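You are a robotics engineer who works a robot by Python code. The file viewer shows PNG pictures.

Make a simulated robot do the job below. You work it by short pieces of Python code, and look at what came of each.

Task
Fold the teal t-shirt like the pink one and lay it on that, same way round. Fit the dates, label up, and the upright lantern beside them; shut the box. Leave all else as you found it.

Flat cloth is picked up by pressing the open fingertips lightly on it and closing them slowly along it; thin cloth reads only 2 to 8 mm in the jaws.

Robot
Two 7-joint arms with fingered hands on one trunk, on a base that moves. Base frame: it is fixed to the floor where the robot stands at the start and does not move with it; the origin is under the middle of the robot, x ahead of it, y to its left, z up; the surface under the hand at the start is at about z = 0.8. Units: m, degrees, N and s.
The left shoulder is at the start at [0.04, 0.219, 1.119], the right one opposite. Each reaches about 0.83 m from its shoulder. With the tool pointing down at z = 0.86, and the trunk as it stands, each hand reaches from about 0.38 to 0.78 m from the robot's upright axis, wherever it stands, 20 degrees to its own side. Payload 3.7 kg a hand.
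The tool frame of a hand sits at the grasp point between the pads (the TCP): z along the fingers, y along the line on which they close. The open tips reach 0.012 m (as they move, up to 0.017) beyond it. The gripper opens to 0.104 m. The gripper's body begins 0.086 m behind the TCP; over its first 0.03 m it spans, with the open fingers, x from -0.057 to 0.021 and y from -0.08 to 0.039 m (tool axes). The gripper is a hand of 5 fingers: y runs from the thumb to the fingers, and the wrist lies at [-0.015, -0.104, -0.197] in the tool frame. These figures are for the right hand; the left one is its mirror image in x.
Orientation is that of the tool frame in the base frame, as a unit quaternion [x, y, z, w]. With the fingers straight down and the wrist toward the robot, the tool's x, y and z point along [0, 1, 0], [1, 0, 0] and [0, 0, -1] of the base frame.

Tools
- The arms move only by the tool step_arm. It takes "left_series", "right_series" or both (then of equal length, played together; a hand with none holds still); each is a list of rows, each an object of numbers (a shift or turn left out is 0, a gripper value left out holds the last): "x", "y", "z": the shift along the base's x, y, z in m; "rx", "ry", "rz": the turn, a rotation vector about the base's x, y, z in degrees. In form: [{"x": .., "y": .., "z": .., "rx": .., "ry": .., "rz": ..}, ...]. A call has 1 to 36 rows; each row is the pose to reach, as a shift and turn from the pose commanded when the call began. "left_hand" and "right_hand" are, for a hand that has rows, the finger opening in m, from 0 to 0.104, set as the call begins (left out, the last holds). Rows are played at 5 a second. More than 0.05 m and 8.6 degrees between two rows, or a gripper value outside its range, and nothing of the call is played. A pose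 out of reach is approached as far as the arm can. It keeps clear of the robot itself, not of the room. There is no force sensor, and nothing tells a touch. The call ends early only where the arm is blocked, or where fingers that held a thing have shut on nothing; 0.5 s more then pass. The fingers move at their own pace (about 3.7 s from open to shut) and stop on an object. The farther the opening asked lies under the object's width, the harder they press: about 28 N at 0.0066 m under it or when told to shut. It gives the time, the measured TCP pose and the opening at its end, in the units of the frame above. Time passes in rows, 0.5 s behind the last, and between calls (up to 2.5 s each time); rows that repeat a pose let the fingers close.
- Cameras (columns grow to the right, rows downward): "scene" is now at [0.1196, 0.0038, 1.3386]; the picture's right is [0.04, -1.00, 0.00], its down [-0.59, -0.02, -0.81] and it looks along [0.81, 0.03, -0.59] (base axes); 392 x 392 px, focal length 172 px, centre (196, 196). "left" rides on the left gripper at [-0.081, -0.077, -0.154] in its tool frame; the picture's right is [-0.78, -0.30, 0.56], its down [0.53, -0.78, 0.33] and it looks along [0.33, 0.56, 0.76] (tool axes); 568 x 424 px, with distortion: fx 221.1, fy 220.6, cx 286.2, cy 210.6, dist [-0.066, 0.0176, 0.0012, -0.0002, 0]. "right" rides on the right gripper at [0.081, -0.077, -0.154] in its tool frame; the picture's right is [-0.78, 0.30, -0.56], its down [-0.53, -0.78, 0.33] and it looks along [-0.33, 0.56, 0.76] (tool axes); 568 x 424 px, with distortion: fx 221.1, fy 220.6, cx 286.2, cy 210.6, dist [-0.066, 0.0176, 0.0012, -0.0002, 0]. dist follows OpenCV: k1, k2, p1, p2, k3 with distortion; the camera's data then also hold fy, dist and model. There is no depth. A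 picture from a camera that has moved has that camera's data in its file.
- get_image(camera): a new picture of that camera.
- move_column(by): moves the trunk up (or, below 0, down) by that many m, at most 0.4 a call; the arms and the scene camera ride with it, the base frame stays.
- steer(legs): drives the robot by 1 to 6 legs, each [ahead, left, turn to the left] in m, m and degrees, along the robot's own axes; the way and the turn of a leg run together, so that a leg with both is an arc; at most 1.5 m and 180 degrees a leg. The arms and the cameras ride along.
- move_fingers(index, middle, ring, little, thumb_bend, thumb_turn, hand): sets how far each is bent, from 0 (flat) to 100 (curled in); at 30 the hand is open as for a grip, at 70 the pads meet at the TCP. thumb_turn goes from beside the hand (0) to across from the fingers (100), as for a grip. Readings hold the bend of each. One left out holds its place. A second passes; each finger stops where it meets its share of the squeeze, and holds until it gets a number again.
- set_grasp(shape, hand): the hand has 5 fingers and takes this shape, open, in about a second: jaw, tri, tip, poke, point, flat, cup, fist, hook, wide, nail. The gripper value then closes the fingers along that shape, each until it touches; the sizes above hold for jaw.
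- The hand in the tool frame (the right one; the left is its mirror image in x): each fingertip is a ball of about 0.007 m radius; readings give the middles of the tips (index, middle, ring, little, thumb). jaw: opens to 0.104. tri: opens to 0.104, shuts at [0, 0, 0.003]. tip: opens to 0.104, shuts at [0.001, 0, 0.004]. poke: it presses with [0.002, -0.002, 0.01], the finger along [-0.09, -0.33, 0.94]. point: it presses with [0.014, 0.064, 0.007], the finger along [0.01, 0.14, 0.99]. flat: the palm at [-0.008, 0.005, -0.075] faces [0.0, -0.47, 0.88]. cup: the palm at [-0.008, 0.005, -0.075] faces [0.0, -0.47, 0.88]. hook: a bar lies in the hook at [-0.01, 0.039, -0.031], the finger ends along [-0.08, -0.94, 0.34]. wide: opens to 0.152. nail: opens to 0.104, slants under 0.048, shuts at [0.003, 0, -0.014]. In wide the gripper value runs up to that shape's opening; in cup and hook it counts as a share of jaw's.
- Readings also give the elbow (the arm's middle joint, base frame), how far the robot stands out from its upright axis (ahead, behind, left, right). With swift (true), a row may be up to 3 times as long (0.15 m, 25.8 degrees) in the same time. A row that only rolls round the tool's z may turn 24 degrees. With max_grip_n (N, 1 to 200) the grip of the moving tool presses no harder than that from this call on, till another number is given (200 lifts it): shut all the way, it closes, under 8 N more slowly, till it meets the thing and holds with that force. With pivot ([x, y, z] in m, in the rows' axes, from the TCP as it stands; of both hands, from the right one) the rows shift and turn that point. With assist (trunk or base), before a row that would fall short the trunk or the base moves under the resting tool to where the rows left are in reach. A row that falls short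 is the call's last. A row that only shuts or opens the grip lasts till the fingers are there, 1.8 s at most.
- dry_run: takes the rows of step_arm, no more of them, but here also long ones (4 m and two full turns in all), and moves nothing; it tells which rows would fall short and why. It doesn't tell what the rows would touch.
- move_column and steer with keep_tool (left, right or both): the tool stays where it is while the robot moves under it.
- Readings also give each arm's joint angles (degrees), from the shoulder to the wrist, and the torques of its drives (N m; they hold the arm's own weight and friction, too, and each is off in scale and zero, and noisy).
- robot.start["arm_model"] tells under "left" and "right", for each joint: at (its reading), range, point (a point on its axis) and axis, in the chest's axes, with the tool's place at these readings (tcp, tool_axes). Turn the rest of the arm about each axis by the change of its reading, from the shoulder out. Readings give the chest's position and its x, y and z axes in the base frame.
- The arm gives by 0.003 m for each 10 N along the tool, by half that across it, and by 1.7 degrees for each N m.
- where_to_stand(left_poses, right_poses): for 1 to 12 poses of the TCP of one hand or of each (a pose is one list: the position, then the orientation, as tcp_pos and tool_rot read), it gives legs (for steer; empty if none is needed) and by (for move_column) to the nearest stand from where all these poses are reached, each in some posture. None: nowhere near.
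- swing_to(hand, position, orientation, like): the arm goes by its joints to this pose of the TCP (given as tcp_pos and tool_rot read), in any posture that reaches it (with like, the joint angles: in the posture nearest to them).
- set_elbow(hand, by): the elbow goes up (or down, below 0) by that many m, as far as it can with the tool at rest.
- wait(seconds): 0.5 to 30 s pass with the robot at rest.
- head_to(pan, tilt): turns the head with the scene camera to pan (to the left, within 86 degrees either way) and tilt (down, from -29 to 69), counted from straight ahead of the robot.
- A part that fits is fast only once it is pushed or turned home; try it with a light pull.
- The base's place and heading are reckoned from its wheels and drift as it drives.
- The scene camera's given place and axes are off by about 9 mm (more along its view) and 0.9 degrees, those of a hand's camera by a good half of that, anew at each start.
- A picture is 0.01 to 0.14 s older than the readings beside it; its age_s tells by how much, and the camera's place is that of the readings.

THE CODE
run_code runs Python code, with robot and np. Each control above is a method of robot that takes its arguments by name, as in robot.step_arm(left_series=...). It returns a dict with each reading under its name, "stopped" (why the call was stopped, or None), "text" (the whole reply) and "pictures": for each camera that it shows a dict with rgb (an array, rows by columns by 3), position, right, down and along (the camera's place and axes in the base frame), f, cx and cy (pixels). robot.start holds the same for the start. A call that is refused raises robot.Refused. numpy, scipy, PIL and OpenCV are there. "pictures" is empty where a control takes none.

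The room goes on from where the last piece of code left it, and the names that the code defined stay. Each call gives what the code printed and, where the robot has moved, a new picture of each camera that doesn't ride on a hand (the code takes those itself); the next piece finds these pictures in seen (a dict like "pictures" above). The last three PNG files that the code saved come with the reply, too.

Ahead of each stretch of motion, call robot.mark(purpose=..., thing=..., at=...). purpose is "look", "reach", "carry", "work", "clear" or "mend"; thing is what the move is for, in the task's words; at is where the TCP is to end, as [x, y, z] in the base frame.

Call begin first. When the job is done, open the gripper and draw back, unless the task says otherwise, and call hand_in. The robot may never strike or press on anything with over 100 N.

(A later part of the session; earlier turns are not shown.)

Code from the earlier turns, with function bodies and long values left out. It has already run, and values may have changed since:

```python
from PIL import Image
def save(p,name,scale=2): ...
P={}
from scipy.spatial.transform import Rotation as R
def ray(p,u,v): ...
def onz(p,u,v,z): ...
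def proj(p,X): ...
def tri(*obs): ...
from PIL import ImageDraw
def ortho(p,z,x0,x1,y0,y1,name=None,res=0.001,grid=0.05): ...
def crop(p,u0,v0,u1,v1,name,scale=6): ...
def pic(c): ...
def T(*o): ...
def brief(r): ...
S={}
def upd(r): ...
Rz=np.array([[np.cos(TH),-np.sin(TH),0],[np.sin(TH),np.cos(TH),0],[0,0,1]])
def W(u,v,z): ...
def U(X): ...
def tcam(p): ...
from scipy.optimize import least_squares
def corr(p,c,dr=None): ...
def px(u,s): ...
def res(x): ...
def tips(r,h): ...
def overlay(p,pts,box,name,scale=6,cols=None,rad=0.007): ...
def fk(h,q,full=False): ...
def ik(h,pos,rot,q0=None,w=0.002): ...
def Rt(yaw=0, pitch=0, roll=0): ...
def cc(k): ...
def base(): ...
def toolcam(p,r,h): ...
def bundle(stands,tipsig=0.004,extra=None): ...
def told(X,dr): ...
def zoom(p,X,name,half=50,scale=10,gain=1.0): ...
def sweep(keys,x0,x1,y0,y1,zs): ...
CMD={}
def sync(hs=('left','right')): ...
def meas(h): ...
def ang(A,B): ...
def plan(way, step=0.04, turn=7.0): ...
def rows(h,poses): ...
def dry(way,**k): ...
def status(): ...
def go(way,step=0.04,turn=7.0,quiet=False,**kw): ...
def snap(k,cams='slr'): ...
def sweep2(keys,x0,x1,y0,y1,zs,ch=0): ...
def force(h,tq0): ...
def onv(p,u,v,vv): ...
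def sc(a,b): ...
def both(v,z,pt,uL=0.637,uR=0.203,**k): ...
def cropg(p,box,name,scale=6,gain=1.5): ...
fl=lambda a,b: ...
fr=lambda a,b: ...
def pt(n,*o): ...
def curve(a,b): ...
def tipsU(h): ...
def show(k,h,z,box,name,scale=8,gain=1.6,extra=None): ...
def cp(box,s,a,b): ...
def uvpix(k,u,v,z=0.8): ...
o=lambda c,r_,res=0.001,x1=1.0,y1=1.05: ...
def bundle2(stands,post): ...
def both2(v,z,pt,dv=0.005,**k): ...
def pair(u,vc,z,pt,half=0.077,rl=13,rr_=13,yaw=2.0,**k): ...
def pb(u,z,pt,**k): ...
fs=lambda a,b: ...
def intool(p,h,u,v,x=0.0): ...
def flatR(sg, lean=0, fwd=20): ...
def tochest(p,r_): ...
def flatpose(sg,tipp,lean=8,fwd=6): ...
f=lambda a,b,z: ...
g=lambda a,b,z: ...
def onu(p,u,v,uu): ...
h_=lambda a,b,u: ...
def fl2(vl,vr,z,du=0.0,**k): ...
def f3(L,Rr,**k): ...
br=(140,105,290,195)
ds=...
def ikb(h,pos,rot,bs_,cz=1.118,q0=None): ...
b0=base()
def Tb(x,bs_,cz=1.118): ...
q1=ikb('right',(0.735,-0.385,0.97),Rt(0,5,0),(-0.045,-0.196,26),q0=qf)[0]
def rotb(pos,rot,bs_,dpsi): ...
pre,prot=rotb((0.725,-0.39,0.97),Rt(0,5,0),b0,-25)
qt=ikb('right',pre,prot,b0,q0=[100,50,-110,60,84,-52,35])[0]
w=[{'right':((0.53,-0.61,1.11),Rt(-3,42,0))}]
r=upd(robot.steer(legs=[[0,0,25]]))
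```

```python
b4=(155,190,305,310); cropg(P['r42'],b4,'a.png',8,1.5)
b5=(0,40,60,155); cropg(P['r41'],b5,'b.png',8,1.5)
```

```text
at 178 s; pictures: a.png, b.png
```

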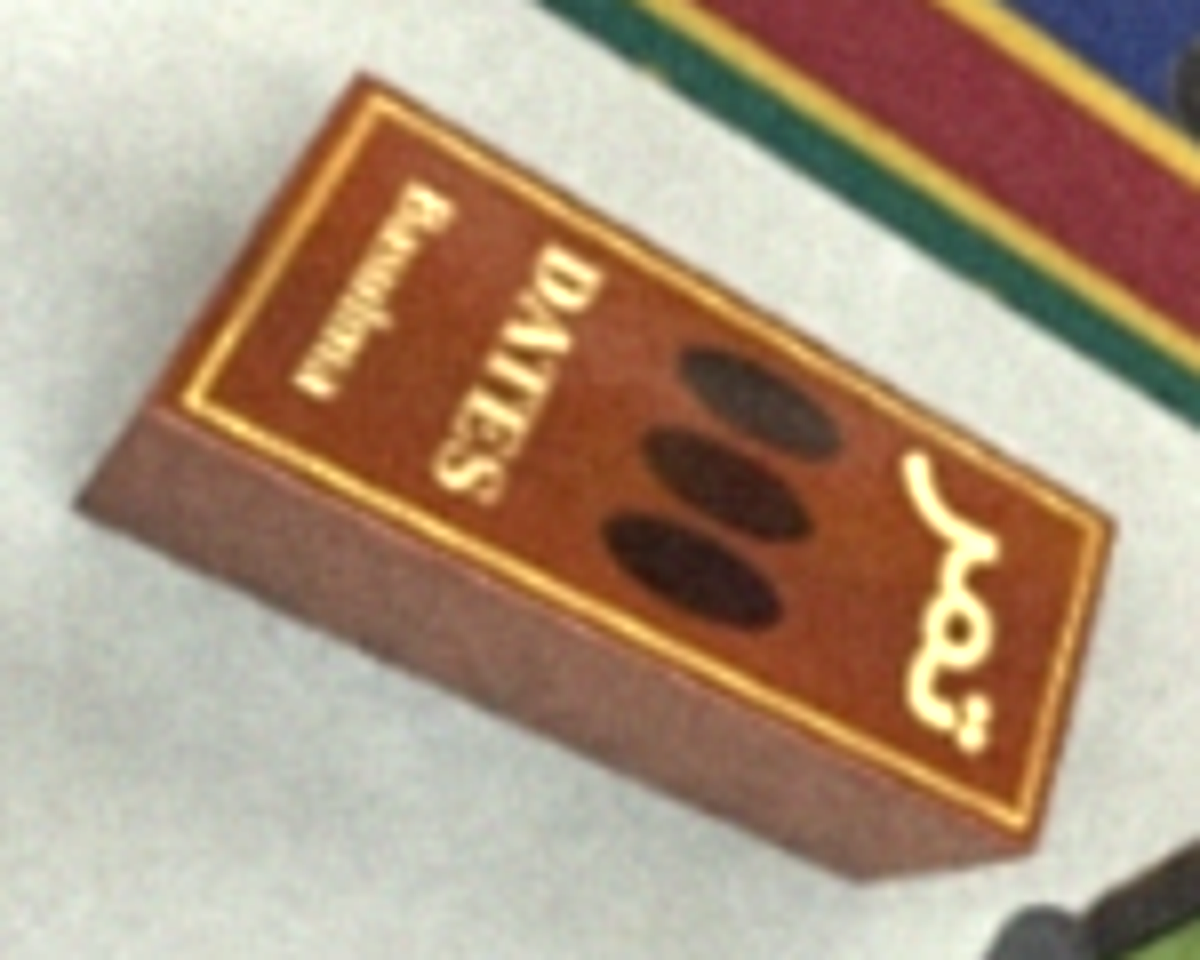

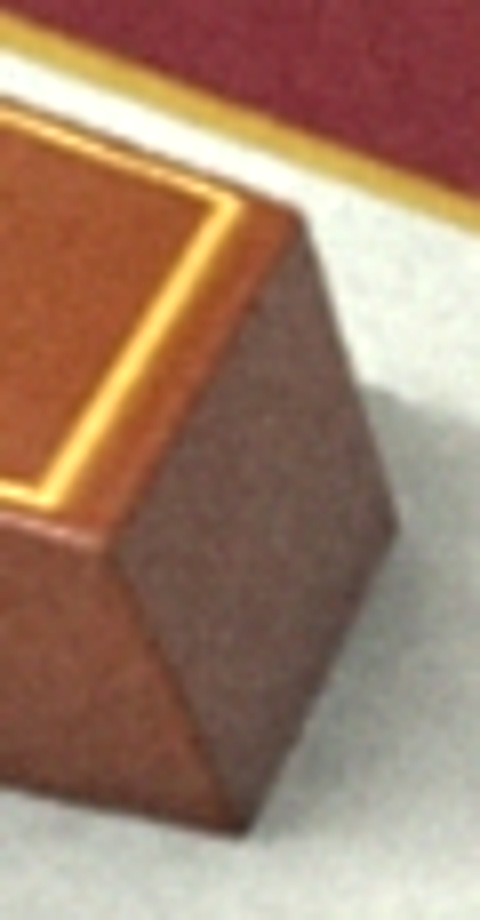

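```python
def boxpts(x,z0):
    cu,cv,yaw,wd,ln,ht=x; Rr=R.from_euler('z',yaw,degrees=True).as_matrix()
    f=lambda a,b_,c:Rr@np.array([a*wd/2,b_*ln/2,c*ht])+[cu,cv,z0]
    return {'bl':f(-1,1,0),'br':f(-1,-1,0),'tfl':f(-1,1,1),'tfr':f(-1,-1,1),'tbl':f(1,1,1),'tbr':f(1,-1,1),'bbr':f(1,-1,0)}
o42={'bl':(72,507),'br':(858,885),'tfl':(149,407),'tfr':(1033,856),'tbl':(359,66),'tbr':(1118,520)}
o41={'tbr':(305,208),'tfr':(105,550),'br':(245,840),'bbr':(402,532)}
o40={k:v[1] for k,v in ds.items()}
sets={'42':(tcam(cc('r42')),b4,8,o42),'41':(tcam(cc('r41')),b5,8,o41),'40':(tcam(cc('r40')),br,8,o40)}
def res(x,keys,z0=None):
    B=boxpts(x[:6],x[6] if z0 is None else z0); out=[]
    for k in keys:
        c,bx,sc,o=sets[k]
        for n,a in o.items(): out+=list(proj(c,B[n])[0]-np.array(cp(bx,sc,*a)))
    return np.array(out)
for keys,z0 in [(['42'],0.801),(['41'],0.801),(['42','41'],None),(['42','41','40'],None),(['42','41','40'],0.801)]:
    f=least_squares(lambda x:np.r_[res(x,keys,z0),(x[4]-0.157)*1,(x[6]-0.801)*1],[0.757,-0.377,0,0.064,0.157,0.055,0.801]); print(keys,f.x.round(4),np.abs(f.fun).max().round(2))
```

```text
['42'] [ 0.7572 -0.372   1.0006  0.0647  0.158   0.0593  0.801 ] 0.73
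['41'] [ 0.759  -0.3733  1.2019  0.0662  0.157   0.0586  0.801 ] 0.48
['42', '41'] [ 0.7581 -0.3724  1.2719  0.0657  0.1589  0.0584  0.8013] 0.97
['42', '41', '40'] [ 0.7581 -0.373   1.2913  0.0657  0.1578  0.0582  0.8009] 2.08
['42', '41', '40'] [ 0.758  -0.373   1.2869  0.0657  0.1578  0.0581  0.801 ] 2.07
at 178 s; pictures: none, as the robot has not moved
```

```python
G=Rt(1.1,0,0)
w=[{'right':((0.7565,-0.3685,0.905),G)},{'right':((0.7575,-0.3685,0.8605),G),'step':0.015}]
dry(w,step=0.03)
go(w,step=0.03,right_hand=0.086)
print(tipsU('right').round(4), S['right_fingertips'], S['right_bend'])
snap('43','sr'); save(P['r43'],'b.png',2)
```

```text
6 rows: every row is in reach
right fingertips at the last pose, as now bent (base frame): [[0.865, -0.222, 0.858], [0.869, -0.238, 0.857], [0.872, -0.255, 0.861], [0.872, -0.27, 0.88], [0.749, -0.249, 0.86]]
left pos [0.1744 0.231  1.0797] err [-0.1  0.4 -0.2] ang 0.0 w 0.1016 elbow [-0.159  0.331  1.151] q [103.8, 75.2, -68.4, 129.1, 85.0, -92.3, 51.5] tq [8.91, -2.5, 5.43, -1.9, -0.46, 0.68, -0.05]
right pos [ 0.7579 -0.3681  0.8609] err [0.4 0.4 0.4] ang 0.3 w 0.0841 elbow [ 0.382 -0.49   1.116] q [90.3, 51.3, -105.6, 50.8, 80.2, -45.2, 33.7] tq [15.93, 0.31, 4.77, -0.78, -0.38, 0.55, 0.07]
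t 182.0 chest z 1.1195 stopped None
wall 1.6
[[ 0.8074 -0.3616  0.8573]
 [ 0.8083 -0.3786  0.8564]
 [ 0.8101 -0.394   0.8608]
 [ 0.8091 -0.4107  0.8767]
 [ 0.7075 -0.3691  0.858 ]] [[0.0056, 0.0496, 0.0037], [-0.0114, 0.0502, 0.0045], [-0.0268, 0.0517, 0.0001], [-0.0434, 0.0504, -0.0159], [0.0, -0.0504, 0.0028]] [37.0, 37.0, 37.0, 38.0, 38.0, 98.0]
at 182 s; pictures: scene, b.png
```

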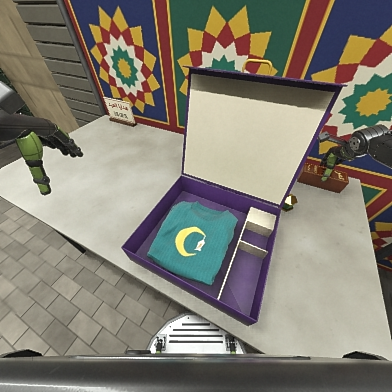

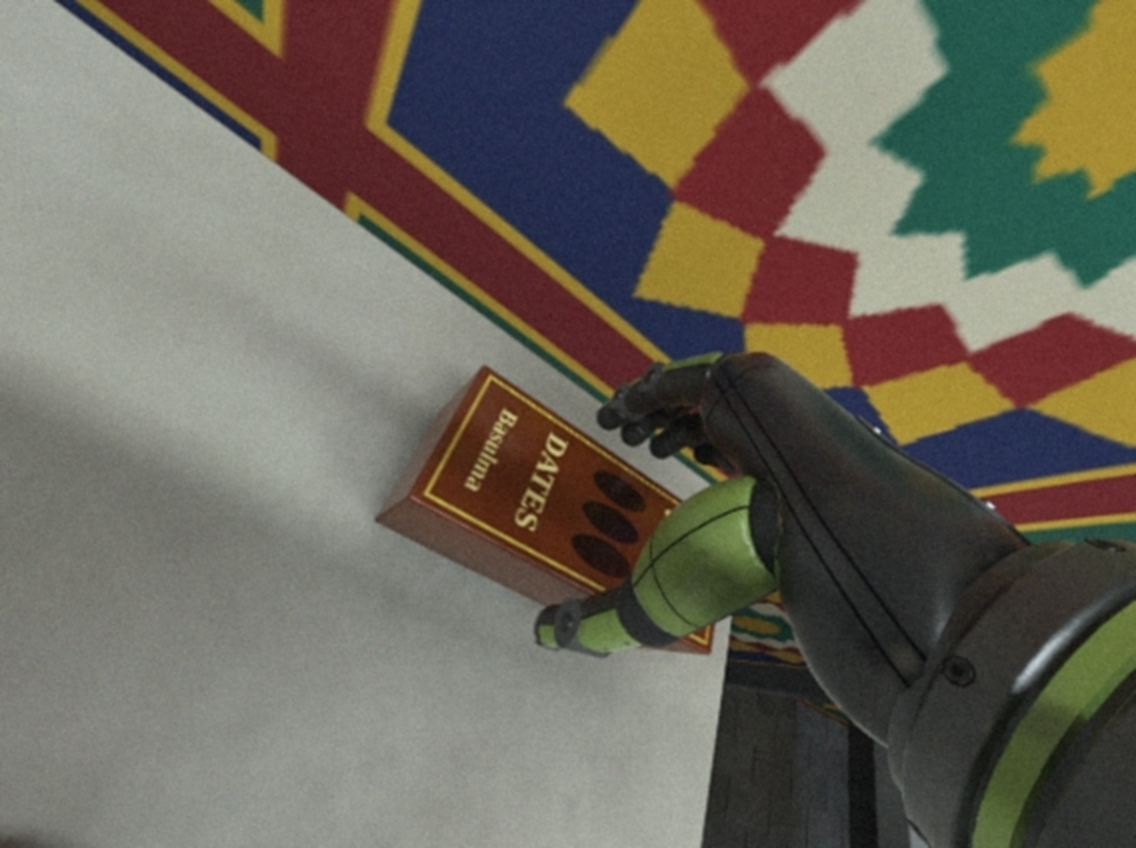

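```python
b6=(180,175,370,335); cropg(P['r43'],b6,'a.png',6,1.5)
c=tcam(cc('r43')); B=boxpts([0.7575,-0.3725,1.1,0.0655,0.158,0.0587],0.801)
for n in B: print(n,((proj(c,B[n])[0]+.5-b6[:2])*6-.5).round(0))
```

```text
bl [ 38. 506.]
br [805. 884.]
tfl [132. 428.]
tfr [1043.  905.]
tbl [364.  34.]
tbr [1095.  532.]
bbr [877. 572.]
at 182 s; pictures: a.png
```

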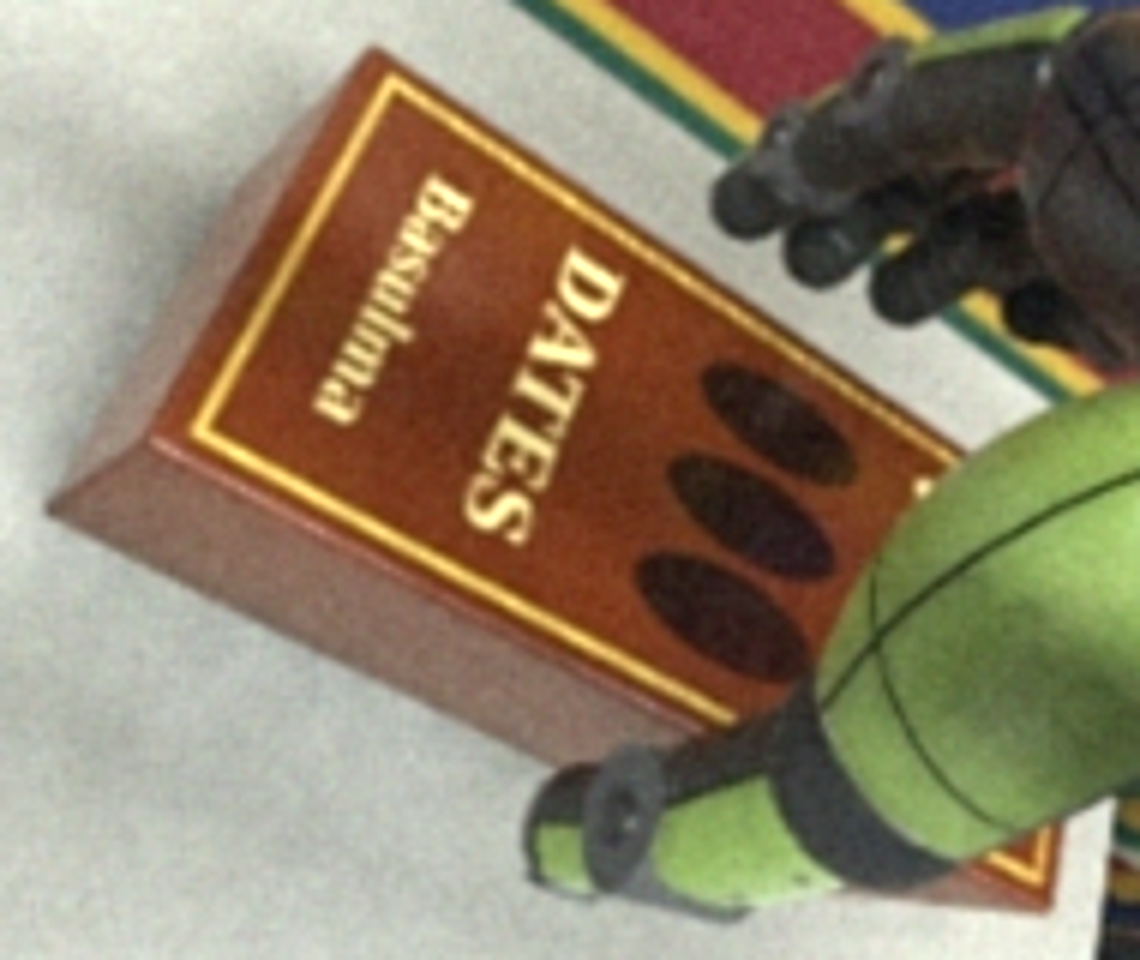

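```python
sets['43']=(tcam(cc('r43')),b6,6,{'bl':(46,512),'tfl':(152,437),'tbl':(374,42),'tfr':(1053,910)})
f=least_squares(lambda x:res(np.r_[x[:3],0.0655,0.158,0.0585,x[3]],['43']),[0.757,-0.372,1,0.801]); print(f.x.round(4),np.abs(f.fun).max().round(2))
f2=least_squares(lambda x:res(x,['42','43']),[0.757,-0.372,1,0.0655,0.158,0.0585,0.801]); print(f2.x.round(4),np.abs(f2.fun).max().round(2))
cu,cv,yw,z0=f.x
top=z0+0.0585
tq_free=S['right_joint torques']
if abs(top-0.859)<0.004 and abs(cu-0.7575)<0.004:
    go([{'right':((cu,-0.3685,top-0.0078),None),'n':2}],right_hand=0.078,quiet=True)
    go([{'right':(CMD['right'][0],None),'n':5}],right_hand=0.0,max_grip_n=9)
    print(tipsU('right').round(4), S['right_fingertips'], S['right_bend'])
    snap('44','r'); cropg(P['r44'],b6,'a.png',6,1.5)
```

```text
[ 0.7575 -0.3745  1.1552  0.8015] 0.78
[ 0.7539 -0.3705  1.0761  0.0626  0.1524  0.0577  0.8091] 1.4
left pos [0.1743 0.231  1.0798] err [-0.2  0.4 -0.1] ang 0.0 w 0.1016 elbow [-0.159  0.331  1.151] q [103.8, 75.1, -68.4, 129.0, 85.1, -92.3, 51.5] tq [8.27, -3.0, 5.68, -2.08, -0.52, 0.69, -0.08]
right pos [ 0.7574 -0.3679  0.8527] err [-0.1  0.6  0.5] ang 0.3 w 0.0604 elbow [ 0.384 -0.489  1.112] q [89.3, 51.1, -105.5, 50.5, 79.9, -44.4, 34.1] tq [16.28, 0.54, 4.88, -1.18, -0.37, 0.79, 0.01]
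t 184.9 chest z 1.1195 stopped None
wall 2.8
[[ 0.7945 -0.3619  0.8494]
 [ 0.794  -0.378   0.849 ]
 [ 0.7946 -0.3949  0.8525]
 [ 0.7923 -0.4105  0.8651]
 [ 0.7179 -0.3675  0.8496]] [[0.0054, 0.0372, 0.0034], [-0.0107, 0.0364, 0.0037], [-0.0276, 0.0367, 0.0002], [-0.0431, 0.0342, -0.0125], [0.0012, -0.0394, 0.003]] [47.0, 47.0, 48.0, 51.0, 47.0, 99.0]
at 185 s; pictures: scene, a.png
```

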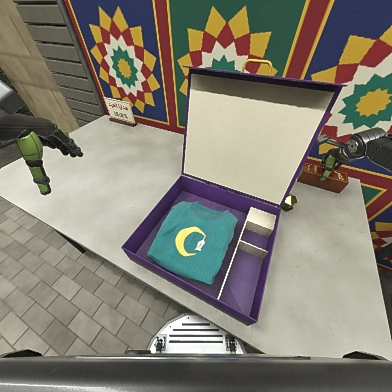

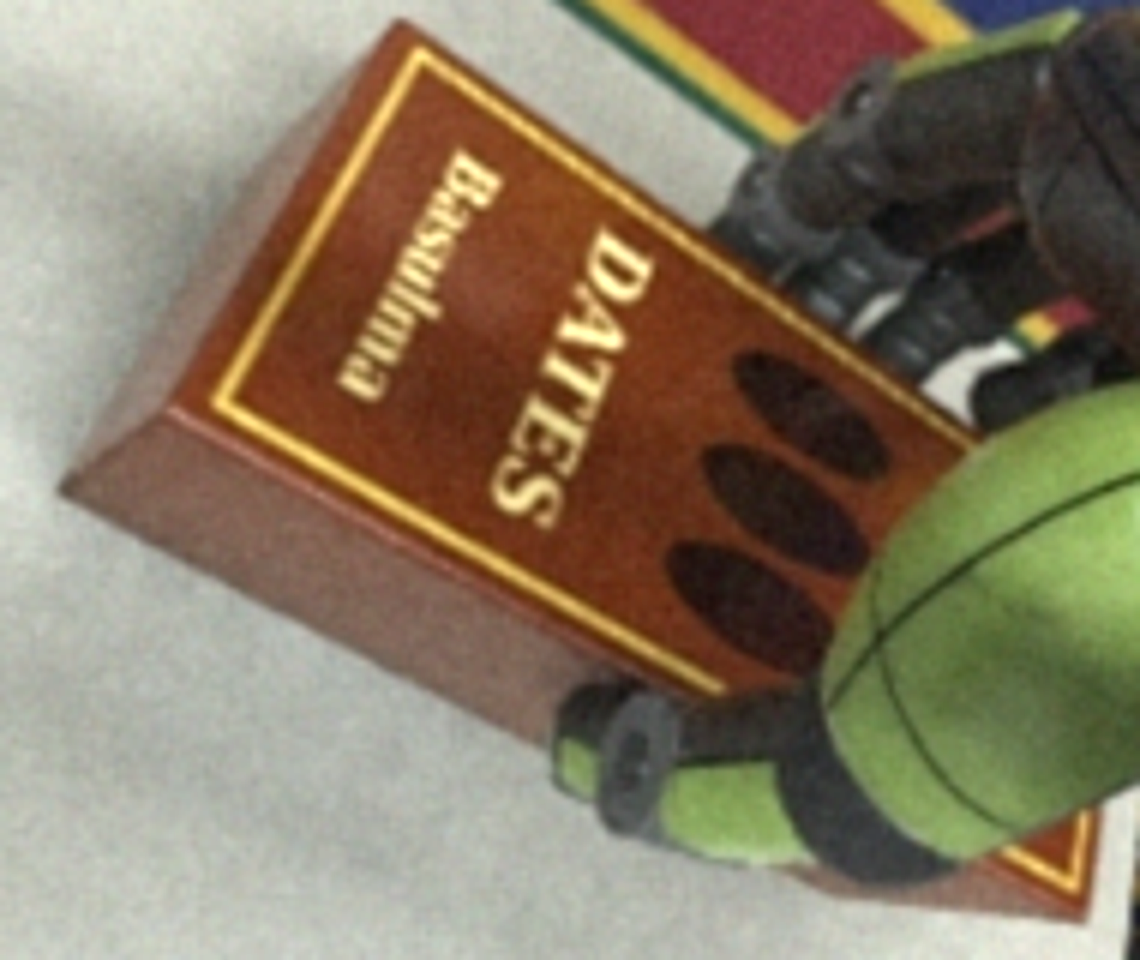

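```python
def toolcam(k,h='right',rd=None):
    rd=rd or S; p=cc(k); Rm=R.from_quat(rd[h+'_tool_rot']).as_matrix(); q=dict(p)
    q['position']=Rm.T@(np.array(p['position'])-rd[h+'_tcp_pos'])
    for a in('right','down','along'): q[a]=Rm.T@np.array(p[a])
    return q
TC=toolcam('r44'); print({k:np.round(TC[k],4) for k in('position','right','down','along')})
o44={'bl':(57,490),'tfl':(167,410),'tbl':(399,15),'tfr':(1090,921)}
def cart(x):
    c_=x[:3]; Rr=R.from_rotvec(x[3:6]).as_matrix(); wd,ln,ht=x[6:9]
    f=lambda a,b_,c:Rr@np.array([b_*ln/2,a*wd/2,(1-c)*ht])+c_
    return {'bl':f(-1,1,0),'br':f(-1,-1,0),'tfl':f(-1,1,1),'tfr':f(-1,-1,1),'tbl':f(1,1,1),'tbr':f(1,-1,1),'bbr':f(1,-1,0),'bbl':f(1,1,0)}
for wd in (0.0625,0.064,0.0655):
    k=wd/0.0655
    def rs(x):
        B=cart(np.r_[x,wd,0.158*k,0.0585*k]); return np.concatenate([proj(TC,B[n])[0]-np.array(cp(b6,6,*a)) for n,a in o44.items()])
    f=least_squares(rs,[0,0,-0.008,0,0,0]); print(wd,f.x[:3].round(4),np.degrees(f.x[3:]).round(1),np.abs(f.fun).max().round(2),'faces',round(f.x[1]-wd/2,4),round(f.x[1]+wd/2,4))
I=Image.open('a.png'); D=ImageDraw.Draw(I)
for X in np.array(S['right_fingertips']):
    a,b_=(proj(TC,X)[0]+.5-b6[:2])*6; q=0.007*221/((X-TC['position'])@TC['along'])*6; D.ellipse([a-q,b_-q,a+q,b_+q],outline='yellow',width=2)
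I.save('a.png')
```

```text
{'position': array([ 0.0925, -0.08  , -0.1576]), 'right': array([-0.7777,  0.3041, -0.5502]), 'down': array([-0.5351, -0.7796,  0.3254]), 'along': array([-0.33  ,  0.5474,  0.769 ])}
0.0625 [-0.0014 -0.0043 -0.0138] [ 0.3 -0.2  0.9] 0.8 faces -0.0355 0.027
0.064 [-0.0036 -0.0024 -0.0104] [ 0.3 -0.2  0.9] 0.8 faces -0.0344 0.0296
0.0655 [-0.0059 -0.0006 -0.0069] [ 0.3 -0.2  0.9] 0.8 faces -0.0334 0.0321
at 185 s; pictures: a.png
```

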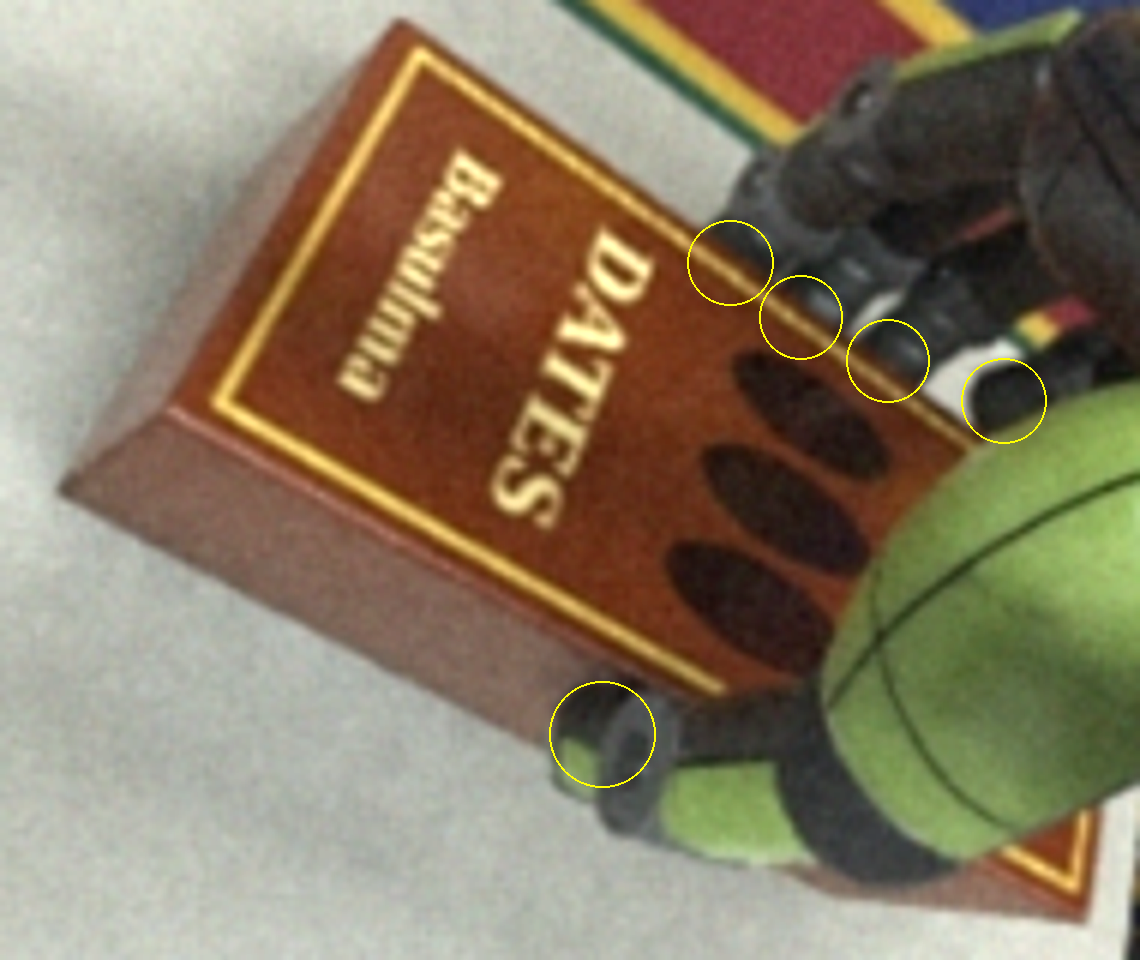

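```python
robot.mark(purpose='carry',thing='dates',at=list(W(0.235,-0.19,0.87)))
p0=CMD['right'][0]
w=[{'right':(p0+[0,0,0.02],None),'step':0.01},{'right':((0.745,-0.38,0.92),None),'step':0.025},{'right':((0.70,-0.42,0.97),Rt(8,0,0)),'step':0.03}]
dry(w)
go(w)
print(S['right_fingertips'], S['right_bend'])
snap('45','r'); cropg(P['r45'],b6,'a.png',6,1.5)
```

```text
8 rows: every row is in reach
right fingertips at the last pose, as now bent (base frame): [[0.793, -0.282, 0.967], [0.798, -0.298, 0.967], [0.803, -0.314, 0.971], [0.805, -0.329, 0.983], [0.722, -0.309, 0.967]]
left pos [0.1748 0.2303 1.0799] err [ 0.3 -0.2  0. ] ang 0.2 w 0.1016 elbow [-0.157  0.331  1.149] q [104.1, 74.9, -68.2, 128.7, 85.3, -92.6, 51.4] tq [8.48, -2.69, 5.63, -2.47, -0.55, 0.68, -0.07]
right pos [ 0.6992 -0.4203  0.9705] err [-0.8 -0.3  0.5] ang 0.3 w 0.0603 elbow [ 0.331 -0.575  1.151] q [106.9, 68.8, -104.5, 72.2, 80.4, -58.7, 25.3] tq [14.22, -4.36, 7.81, -0.49, -0.43, 0.96, 0.09]
t 187.6 chest z 1.1168 stopped None
wall 3.3
[[0.0054, 0.0372, 0.0034], [-0.0107, 0.0364, 0.0037], [-0.0276, 0.0367, 0.0002], [-0.0431, 0.0342, -0.0125], [0.0001, -0.0384, 0.0028]] [47.0, 47.0, 47.0, 51.0, 47.0, 100.0]
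at 188 s; pictures: scene, a.png
```

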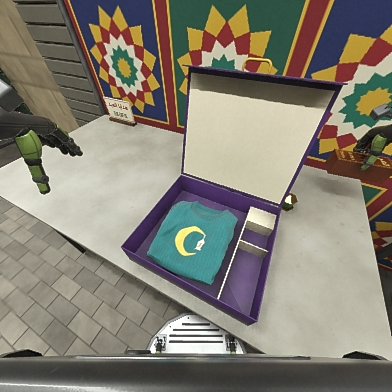

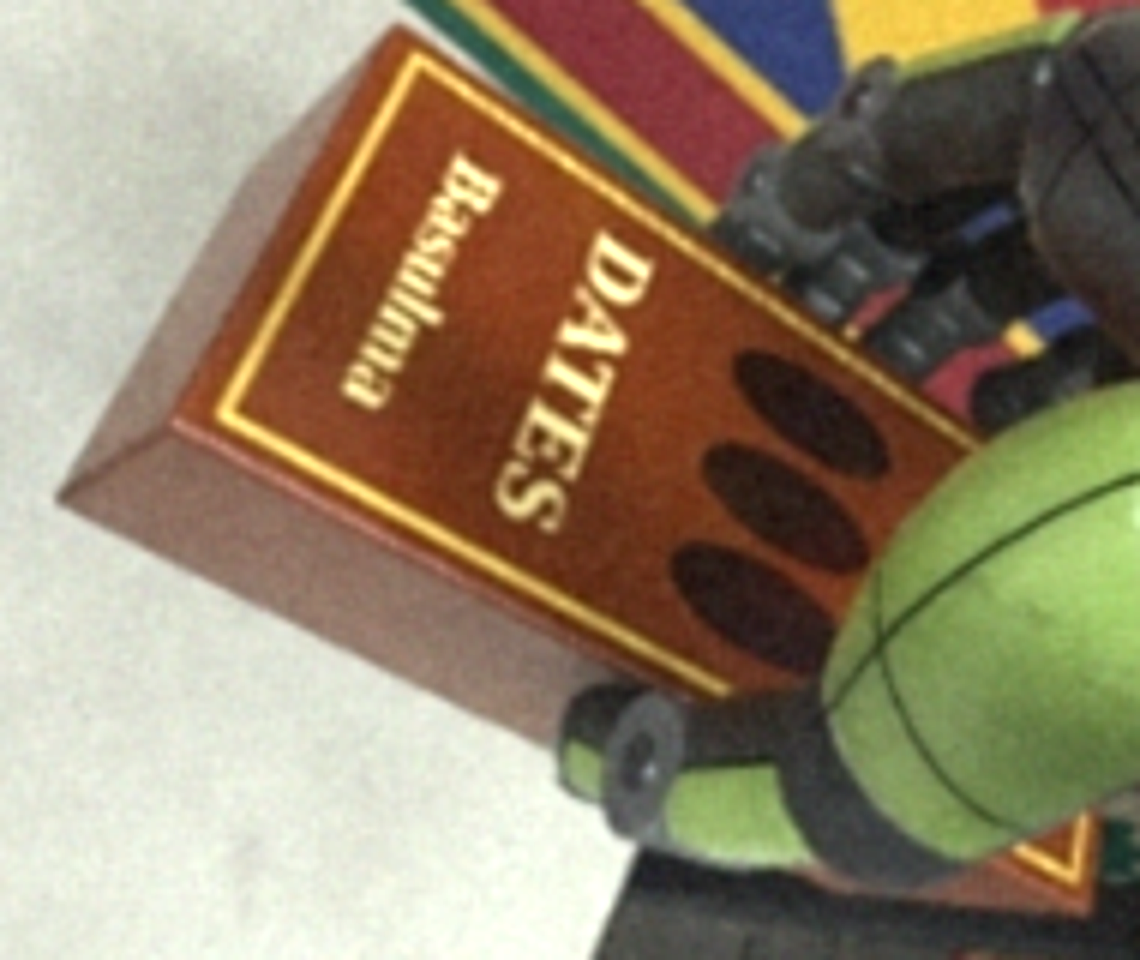

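```python
ps=np.radians(base()[2]); d=-0.14
r=upd(robot.steer(legs=[[float(d*np.cos(ps)),float(-d*np.sin(ps)),0]])); sync(); print(base(), r.get('cut short'), r['stopped'], CMD['right'][0], S['right_gripper_width'])
w=[{'right':((0.40,-0.37,0.975),Rt(42,0,0))},{'right':((0.28,-0.27,0.975),Rt(75,-3,0))},{'right':((0.235,-0.20,0.965),Rt(90,-8,0))}]
rr=dry(w)
if 'every row is in reach' in rr['text'] and S['right_gripper_width']>0.055:
    go(w)
snap('46'); save(P['s46'],'a.png',3); save(P['r46'],'b.png',2); save(P['l46'],'c.png',2)
```

```text
[-0.18780514 -0.19345635 26.6       ] None None [ 0.55769235 -0.42264207  0.9711    ] 0.0597
13 rows: every row is in reach
right fingertips at the last pose, as now bent (base frame): [[0.254, -0.124, 0.955], [0.27, -0.121, 0.955], [0.287, -0.118, 0.959], [0.302, -0.116, 0.972], [0.271, -0.197, 0.967]]
left pos [0.0331 0.2289 1.0794] err [ 0.1  0.9 -0.6] ang 0.0 w 0.1016 elbow [-0.298  0.328  1.149] q [104.0, 74.8, -68.3, 128.6, 85.3, -92.6, 51.4] tq [8.17, -3.06, 5.55, -2.02, -0.51, 0.68, -0.06]
right pos [ 0.2358 -0.1995  0.9643] err [ 0.8  0.5 -0.7] ang 0.3 w 0.0597 elbow [ 0.198 -0.565  1.16 ] q [108.1, 65.7, -99.0, 123.4, 103.4, -63.3, -6.6] tq [10.8, -3.1, 6.87, -1.43, 0.09, 0.89, 0.0]
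t 193.1 chest z 1.1165 stopped None
wall 4.4
at 193 s; pictures: scene, a.png, b.png, c.png
```

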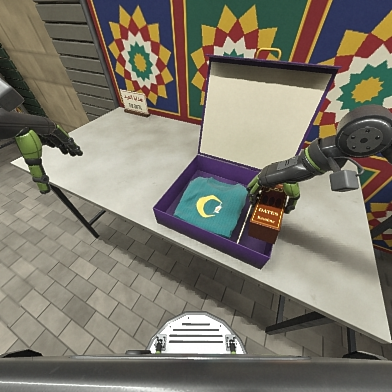

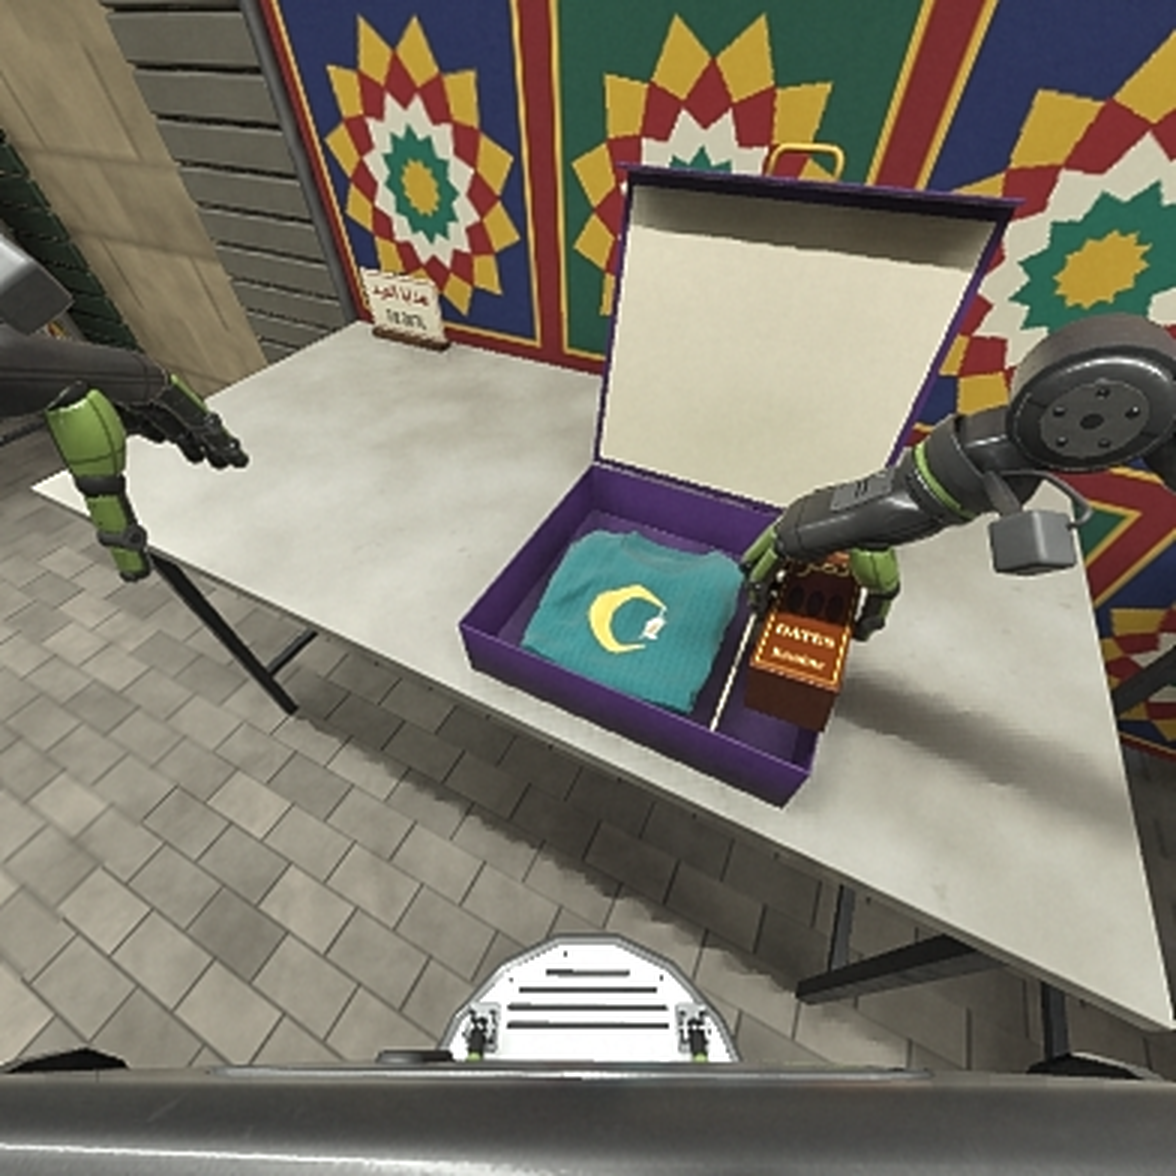

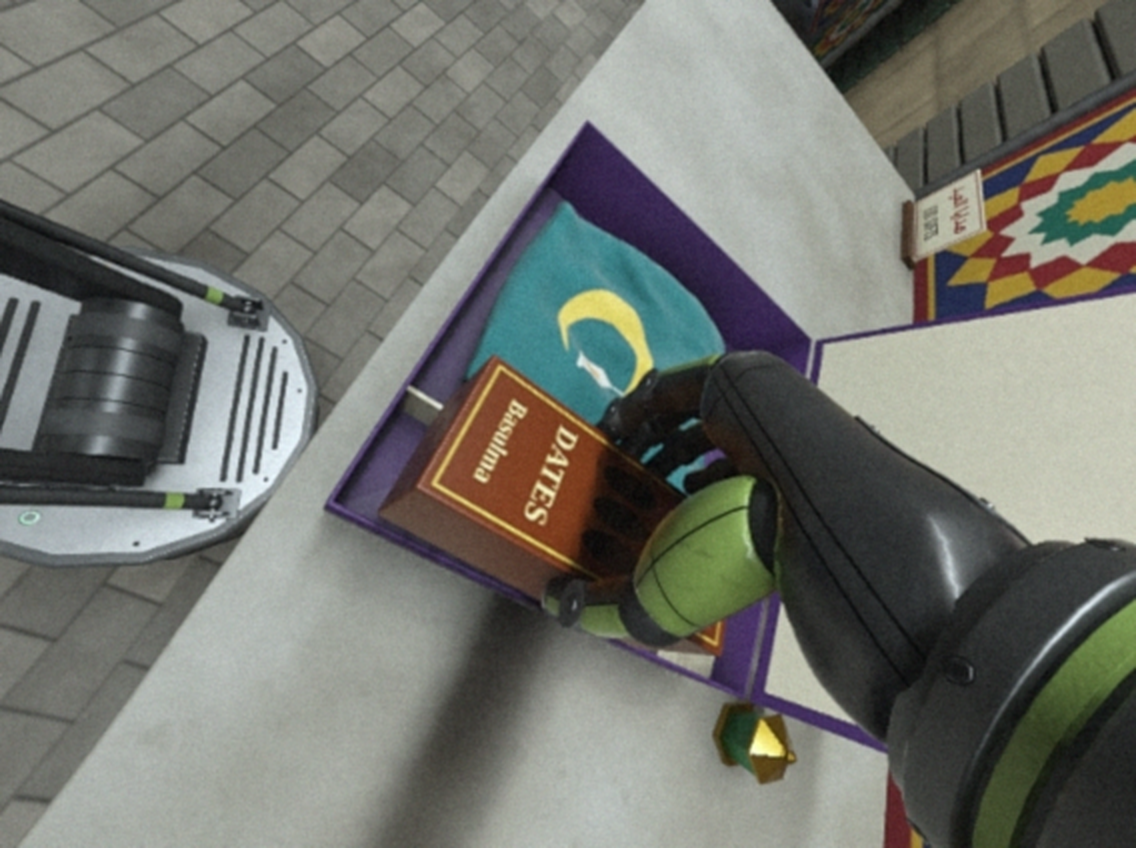

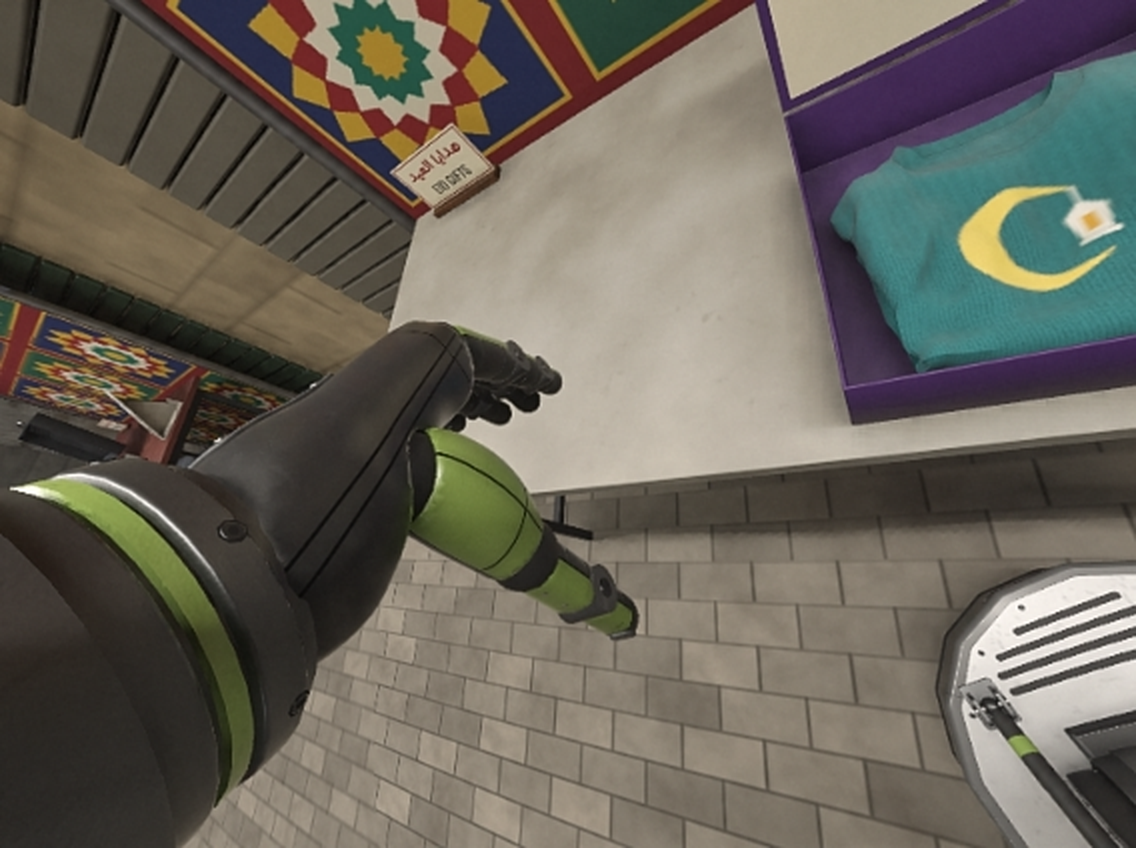

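```python
b7=(155,165,305,315); cropg(P['r46'],b7,'a.png',8,1.8)
b8=(290,270,410,400); cropg(P['r46'],b8,'b.png',8,1.8)
b9=(260,50,420,190); cropg(P['r46'],b9,'c.png',6,1.8)
print(S['right_fingertips'])
```

```text
[[0.0054, 0.0372, 0.0034], [-0.0107, 0.0364, 0.0037], [-0.0276, 0.0367, 0.0002], [-0.0431, 0.0342, -0.0125], [0.0018, -0.0386, 0.0031]]
at 193 s; pictures: a.png, b.png, c.png
```

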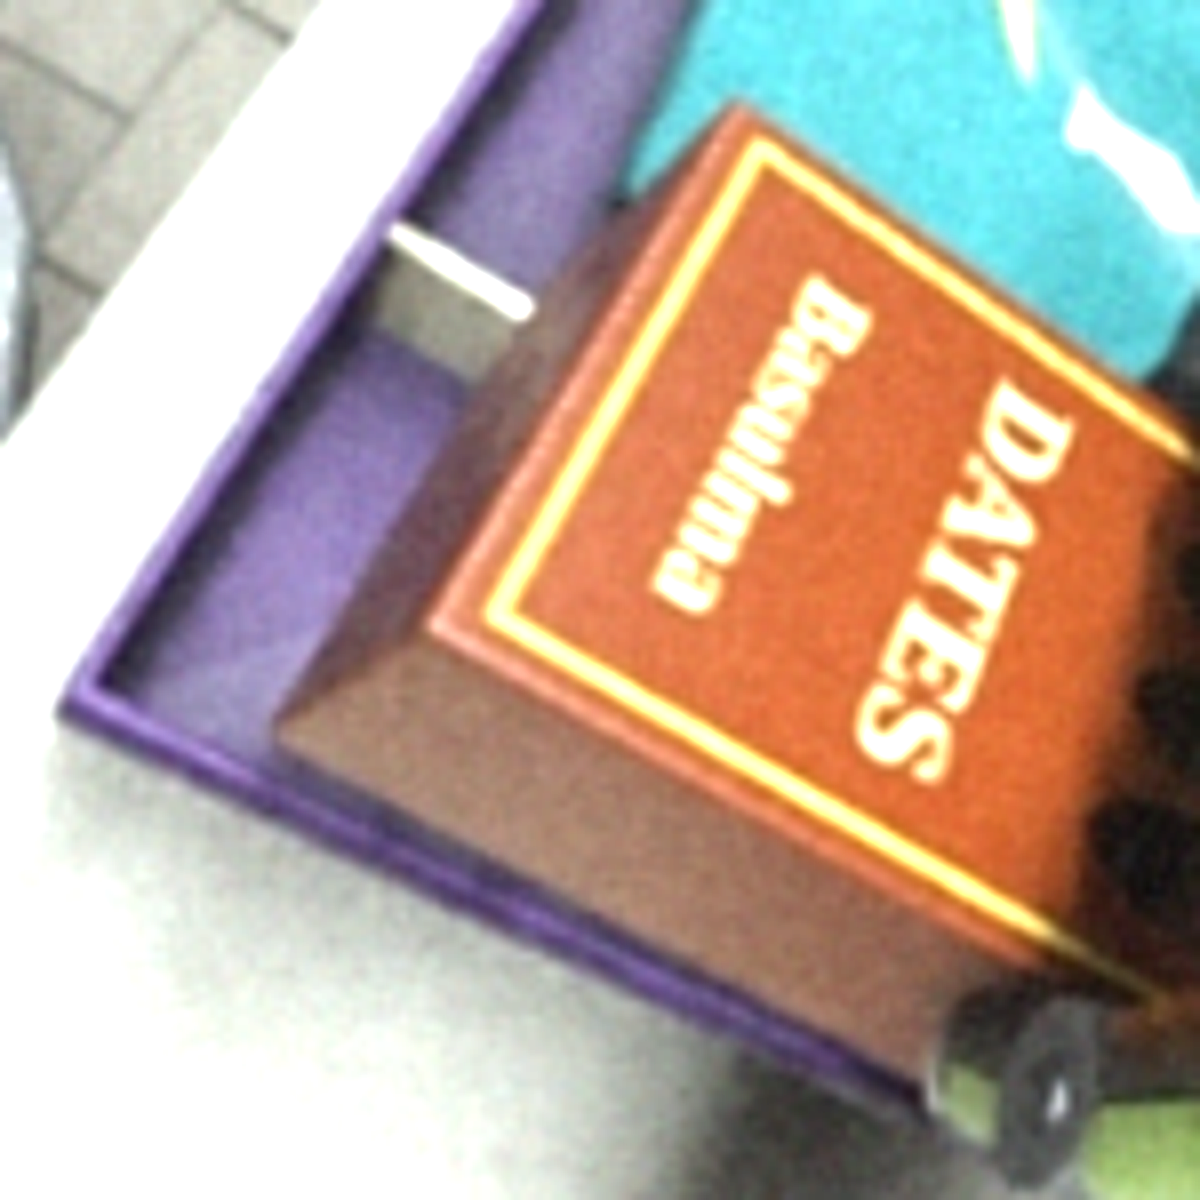

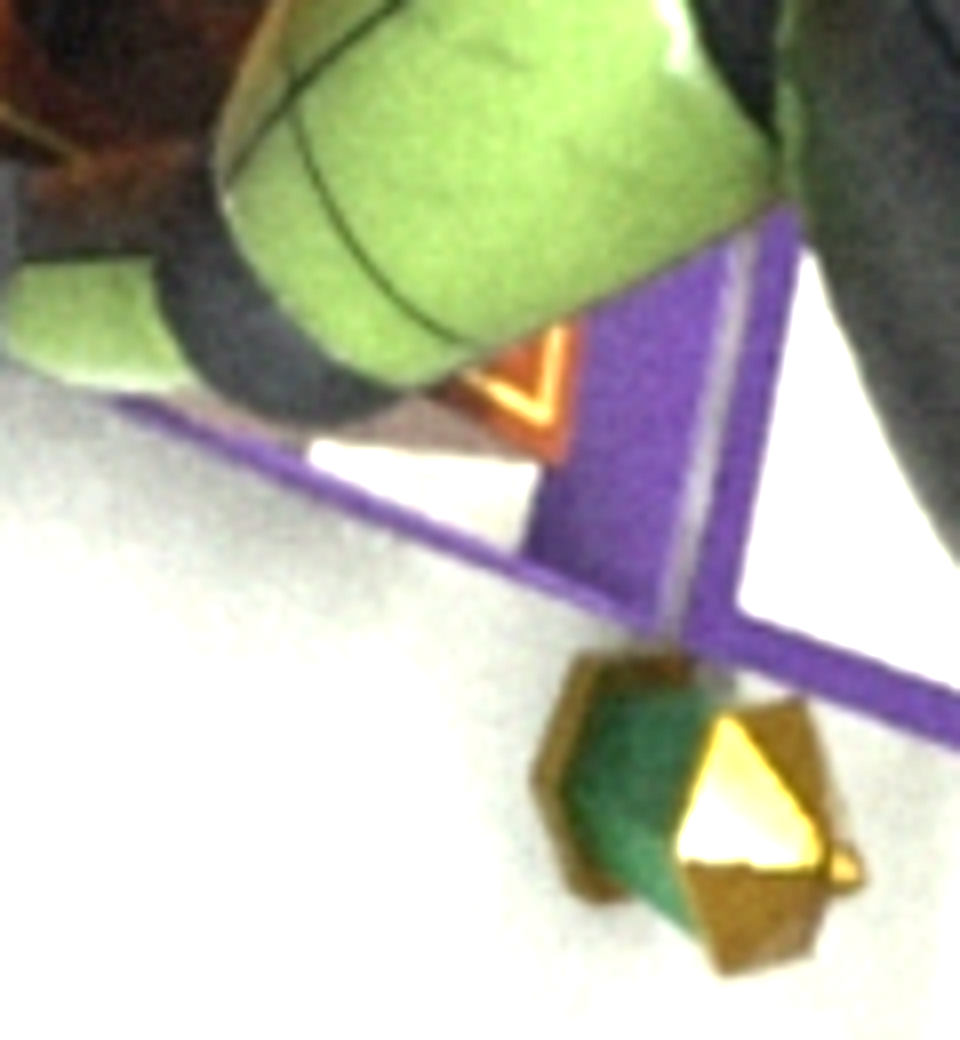

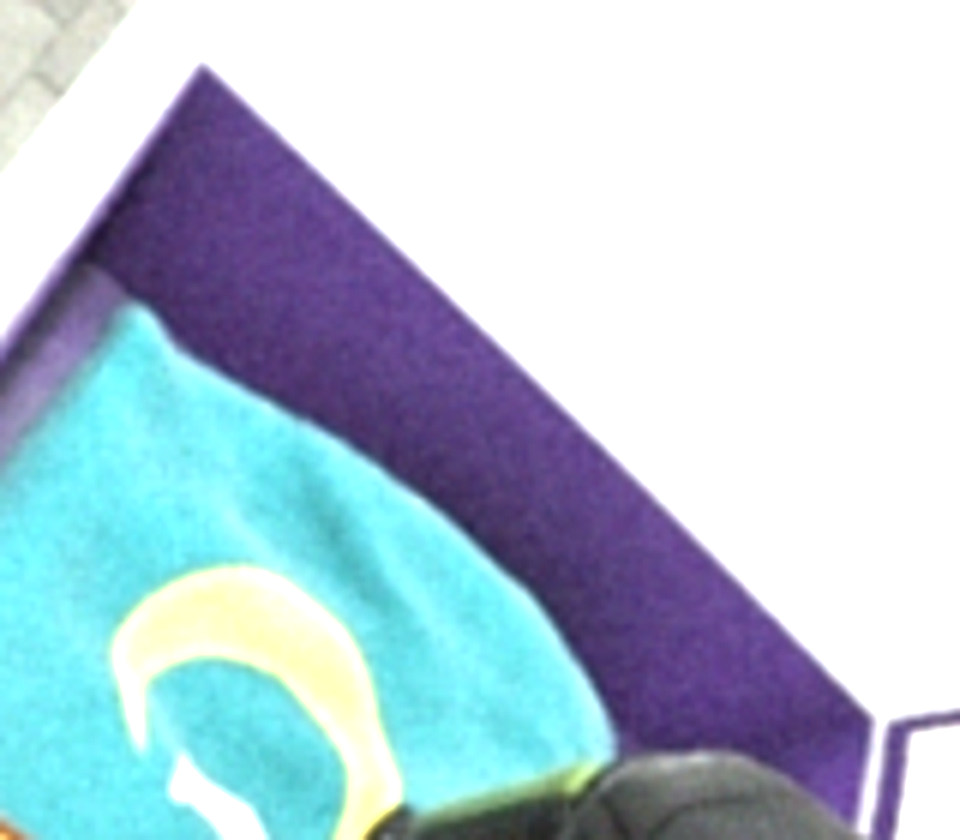

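```python
DIM=np.array([0.0648,0.1563,0.058])
def fitcart(obs,x0=(0,0,-0.008,0,0,0)):
    def rs(x):
        B=cart(np.r_[x,DIM]); return np.r_[np.concatenate([proj(TC,B[n])[0]-np.array(a) for n,a in obs.items()])]
    f=least_squares(rs,x0); print('carton in tool',f.x[:3].round(4),np.degrees(f.x[3:]).round(1),np.abs(f.fun).max().round(2)); return f.x
x44=fitcart({n:cp(b6,6,*a) for n,a in o44.items()})
x45=fitcart({n:cp(b6,6,*a) for n,a in {'bl':(54,499),'tfl':(173,422),'tbl':(395,22),'tfr':(1092,916),'bbl':(246,170)}.items()})
x46=fitcart({'bl':cp(b7,8,270,735),'tfl':cp(b7,8,427,627),'tbl':cp(b7,8,739,97),'tfr':cp(b8,8,565,466)})
def cartU(x,pos=None,rot=None):
    if pos is None: pos,rot=U(S['right_tcp_pos']),Rz.T@R.from_quat(S['right_tool_rot']).as_matrix()
    return {n:(pos+rot@X).round(4) for n,X in cart(np.r_[x,DIM]).items()}
print(cartU(x46))
c=tcam(cc('r46')); print('cam',c['position'])
for n,bx,sc,a,z in [('FR top outer',b7,8,(72,695),0.886),('FR inner',b7,8,(100,690),0.886),('FR bottom',b7,8,(55,712),0.801),('rim r',b7,8,(700,1003),0.886),('rim r2',b8,8,(400,517),0.886),('BR',b8,8,(655,630),0.886),('FL',b9,6,(203,63),0.886),('BL',b9,6,(873,718),0.886),('front rim mid',b7,8,(375,235),0.886),('div top a',b7,8,(392,232),0.854),('div top b',b7,8,(527,310),0.854),('div foot a',b7,8,(372,322),0.804),('div foot b',b7,8,(470,382),0.804),('floor FL',b9,6,(90,262),0.804)]:
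    print(n,onz(c,*cp(bx,sc,*a),z).round(4))
```

```text
carton in tool [-0.0048 -0.0015 -0.0085] [ 0.3 -0.3  0.9] 0.8
carton in tool [-0.0052 -0.0016 -0.0083] [ 1.4  0.7 -0.1] 1.52
carton in tool [-0.005  -0.0015 -0.0084] [0.6 0.8 0.8] 0.53
{'bl': array([ 0.1613, -0.239 ,  0.9213]), 'br': array([ 0.3175, -0.2422,  0.9196]), 'tfl': array([ 0.1621, -0.2303,  0.9787]), 'tfr': array([ 0.3184, -0.2334,  0.9769]), 'tbl': array([ 0.1633, -0.1662,  0.9689]), 'tbr': array([ 0.3196, -0.1694,  0.9671]), 'bbr': array([ 0.3187, -0.1782,  0.9098]), 'bbl': array([ 0.1625, -0.175 ,  0.9115])}
cam [ 0.14404997 -0.25700344  1.1316691 ]
FR top outer [ 0.1417 -0.2433  0.886 ]
FR inner [ 0.1441 -0.2413  0.886 ]
FR bottom [ 0.1401 -0.242   0.801 ]
rim r [ 0.2324 -0.243   0.886 ]
rim r2 [ 0.3866 -0.2412  0.886 ]
BR [ 0.4546 -0.2406  0.886 ]
FL [0.1385 0.1167 0.886 ]
BL [0.4533 0.1158 0.886 ]
front rim mid [ 0.1412 -0.1725  0.886 ]
div top a [ 0.1427 -0.1596  0.854 ]
div top b [ 0.1667 -0.1588  0.854 ]
div foot a [ 0.1484 -0.1588  0.804 ]
div foot b [ 0.1688 -0.159   0.804 ]
floor FL [0.145  0.1174 0.804 ]
at 193 s; pictures: none, as the robot has not moved
```

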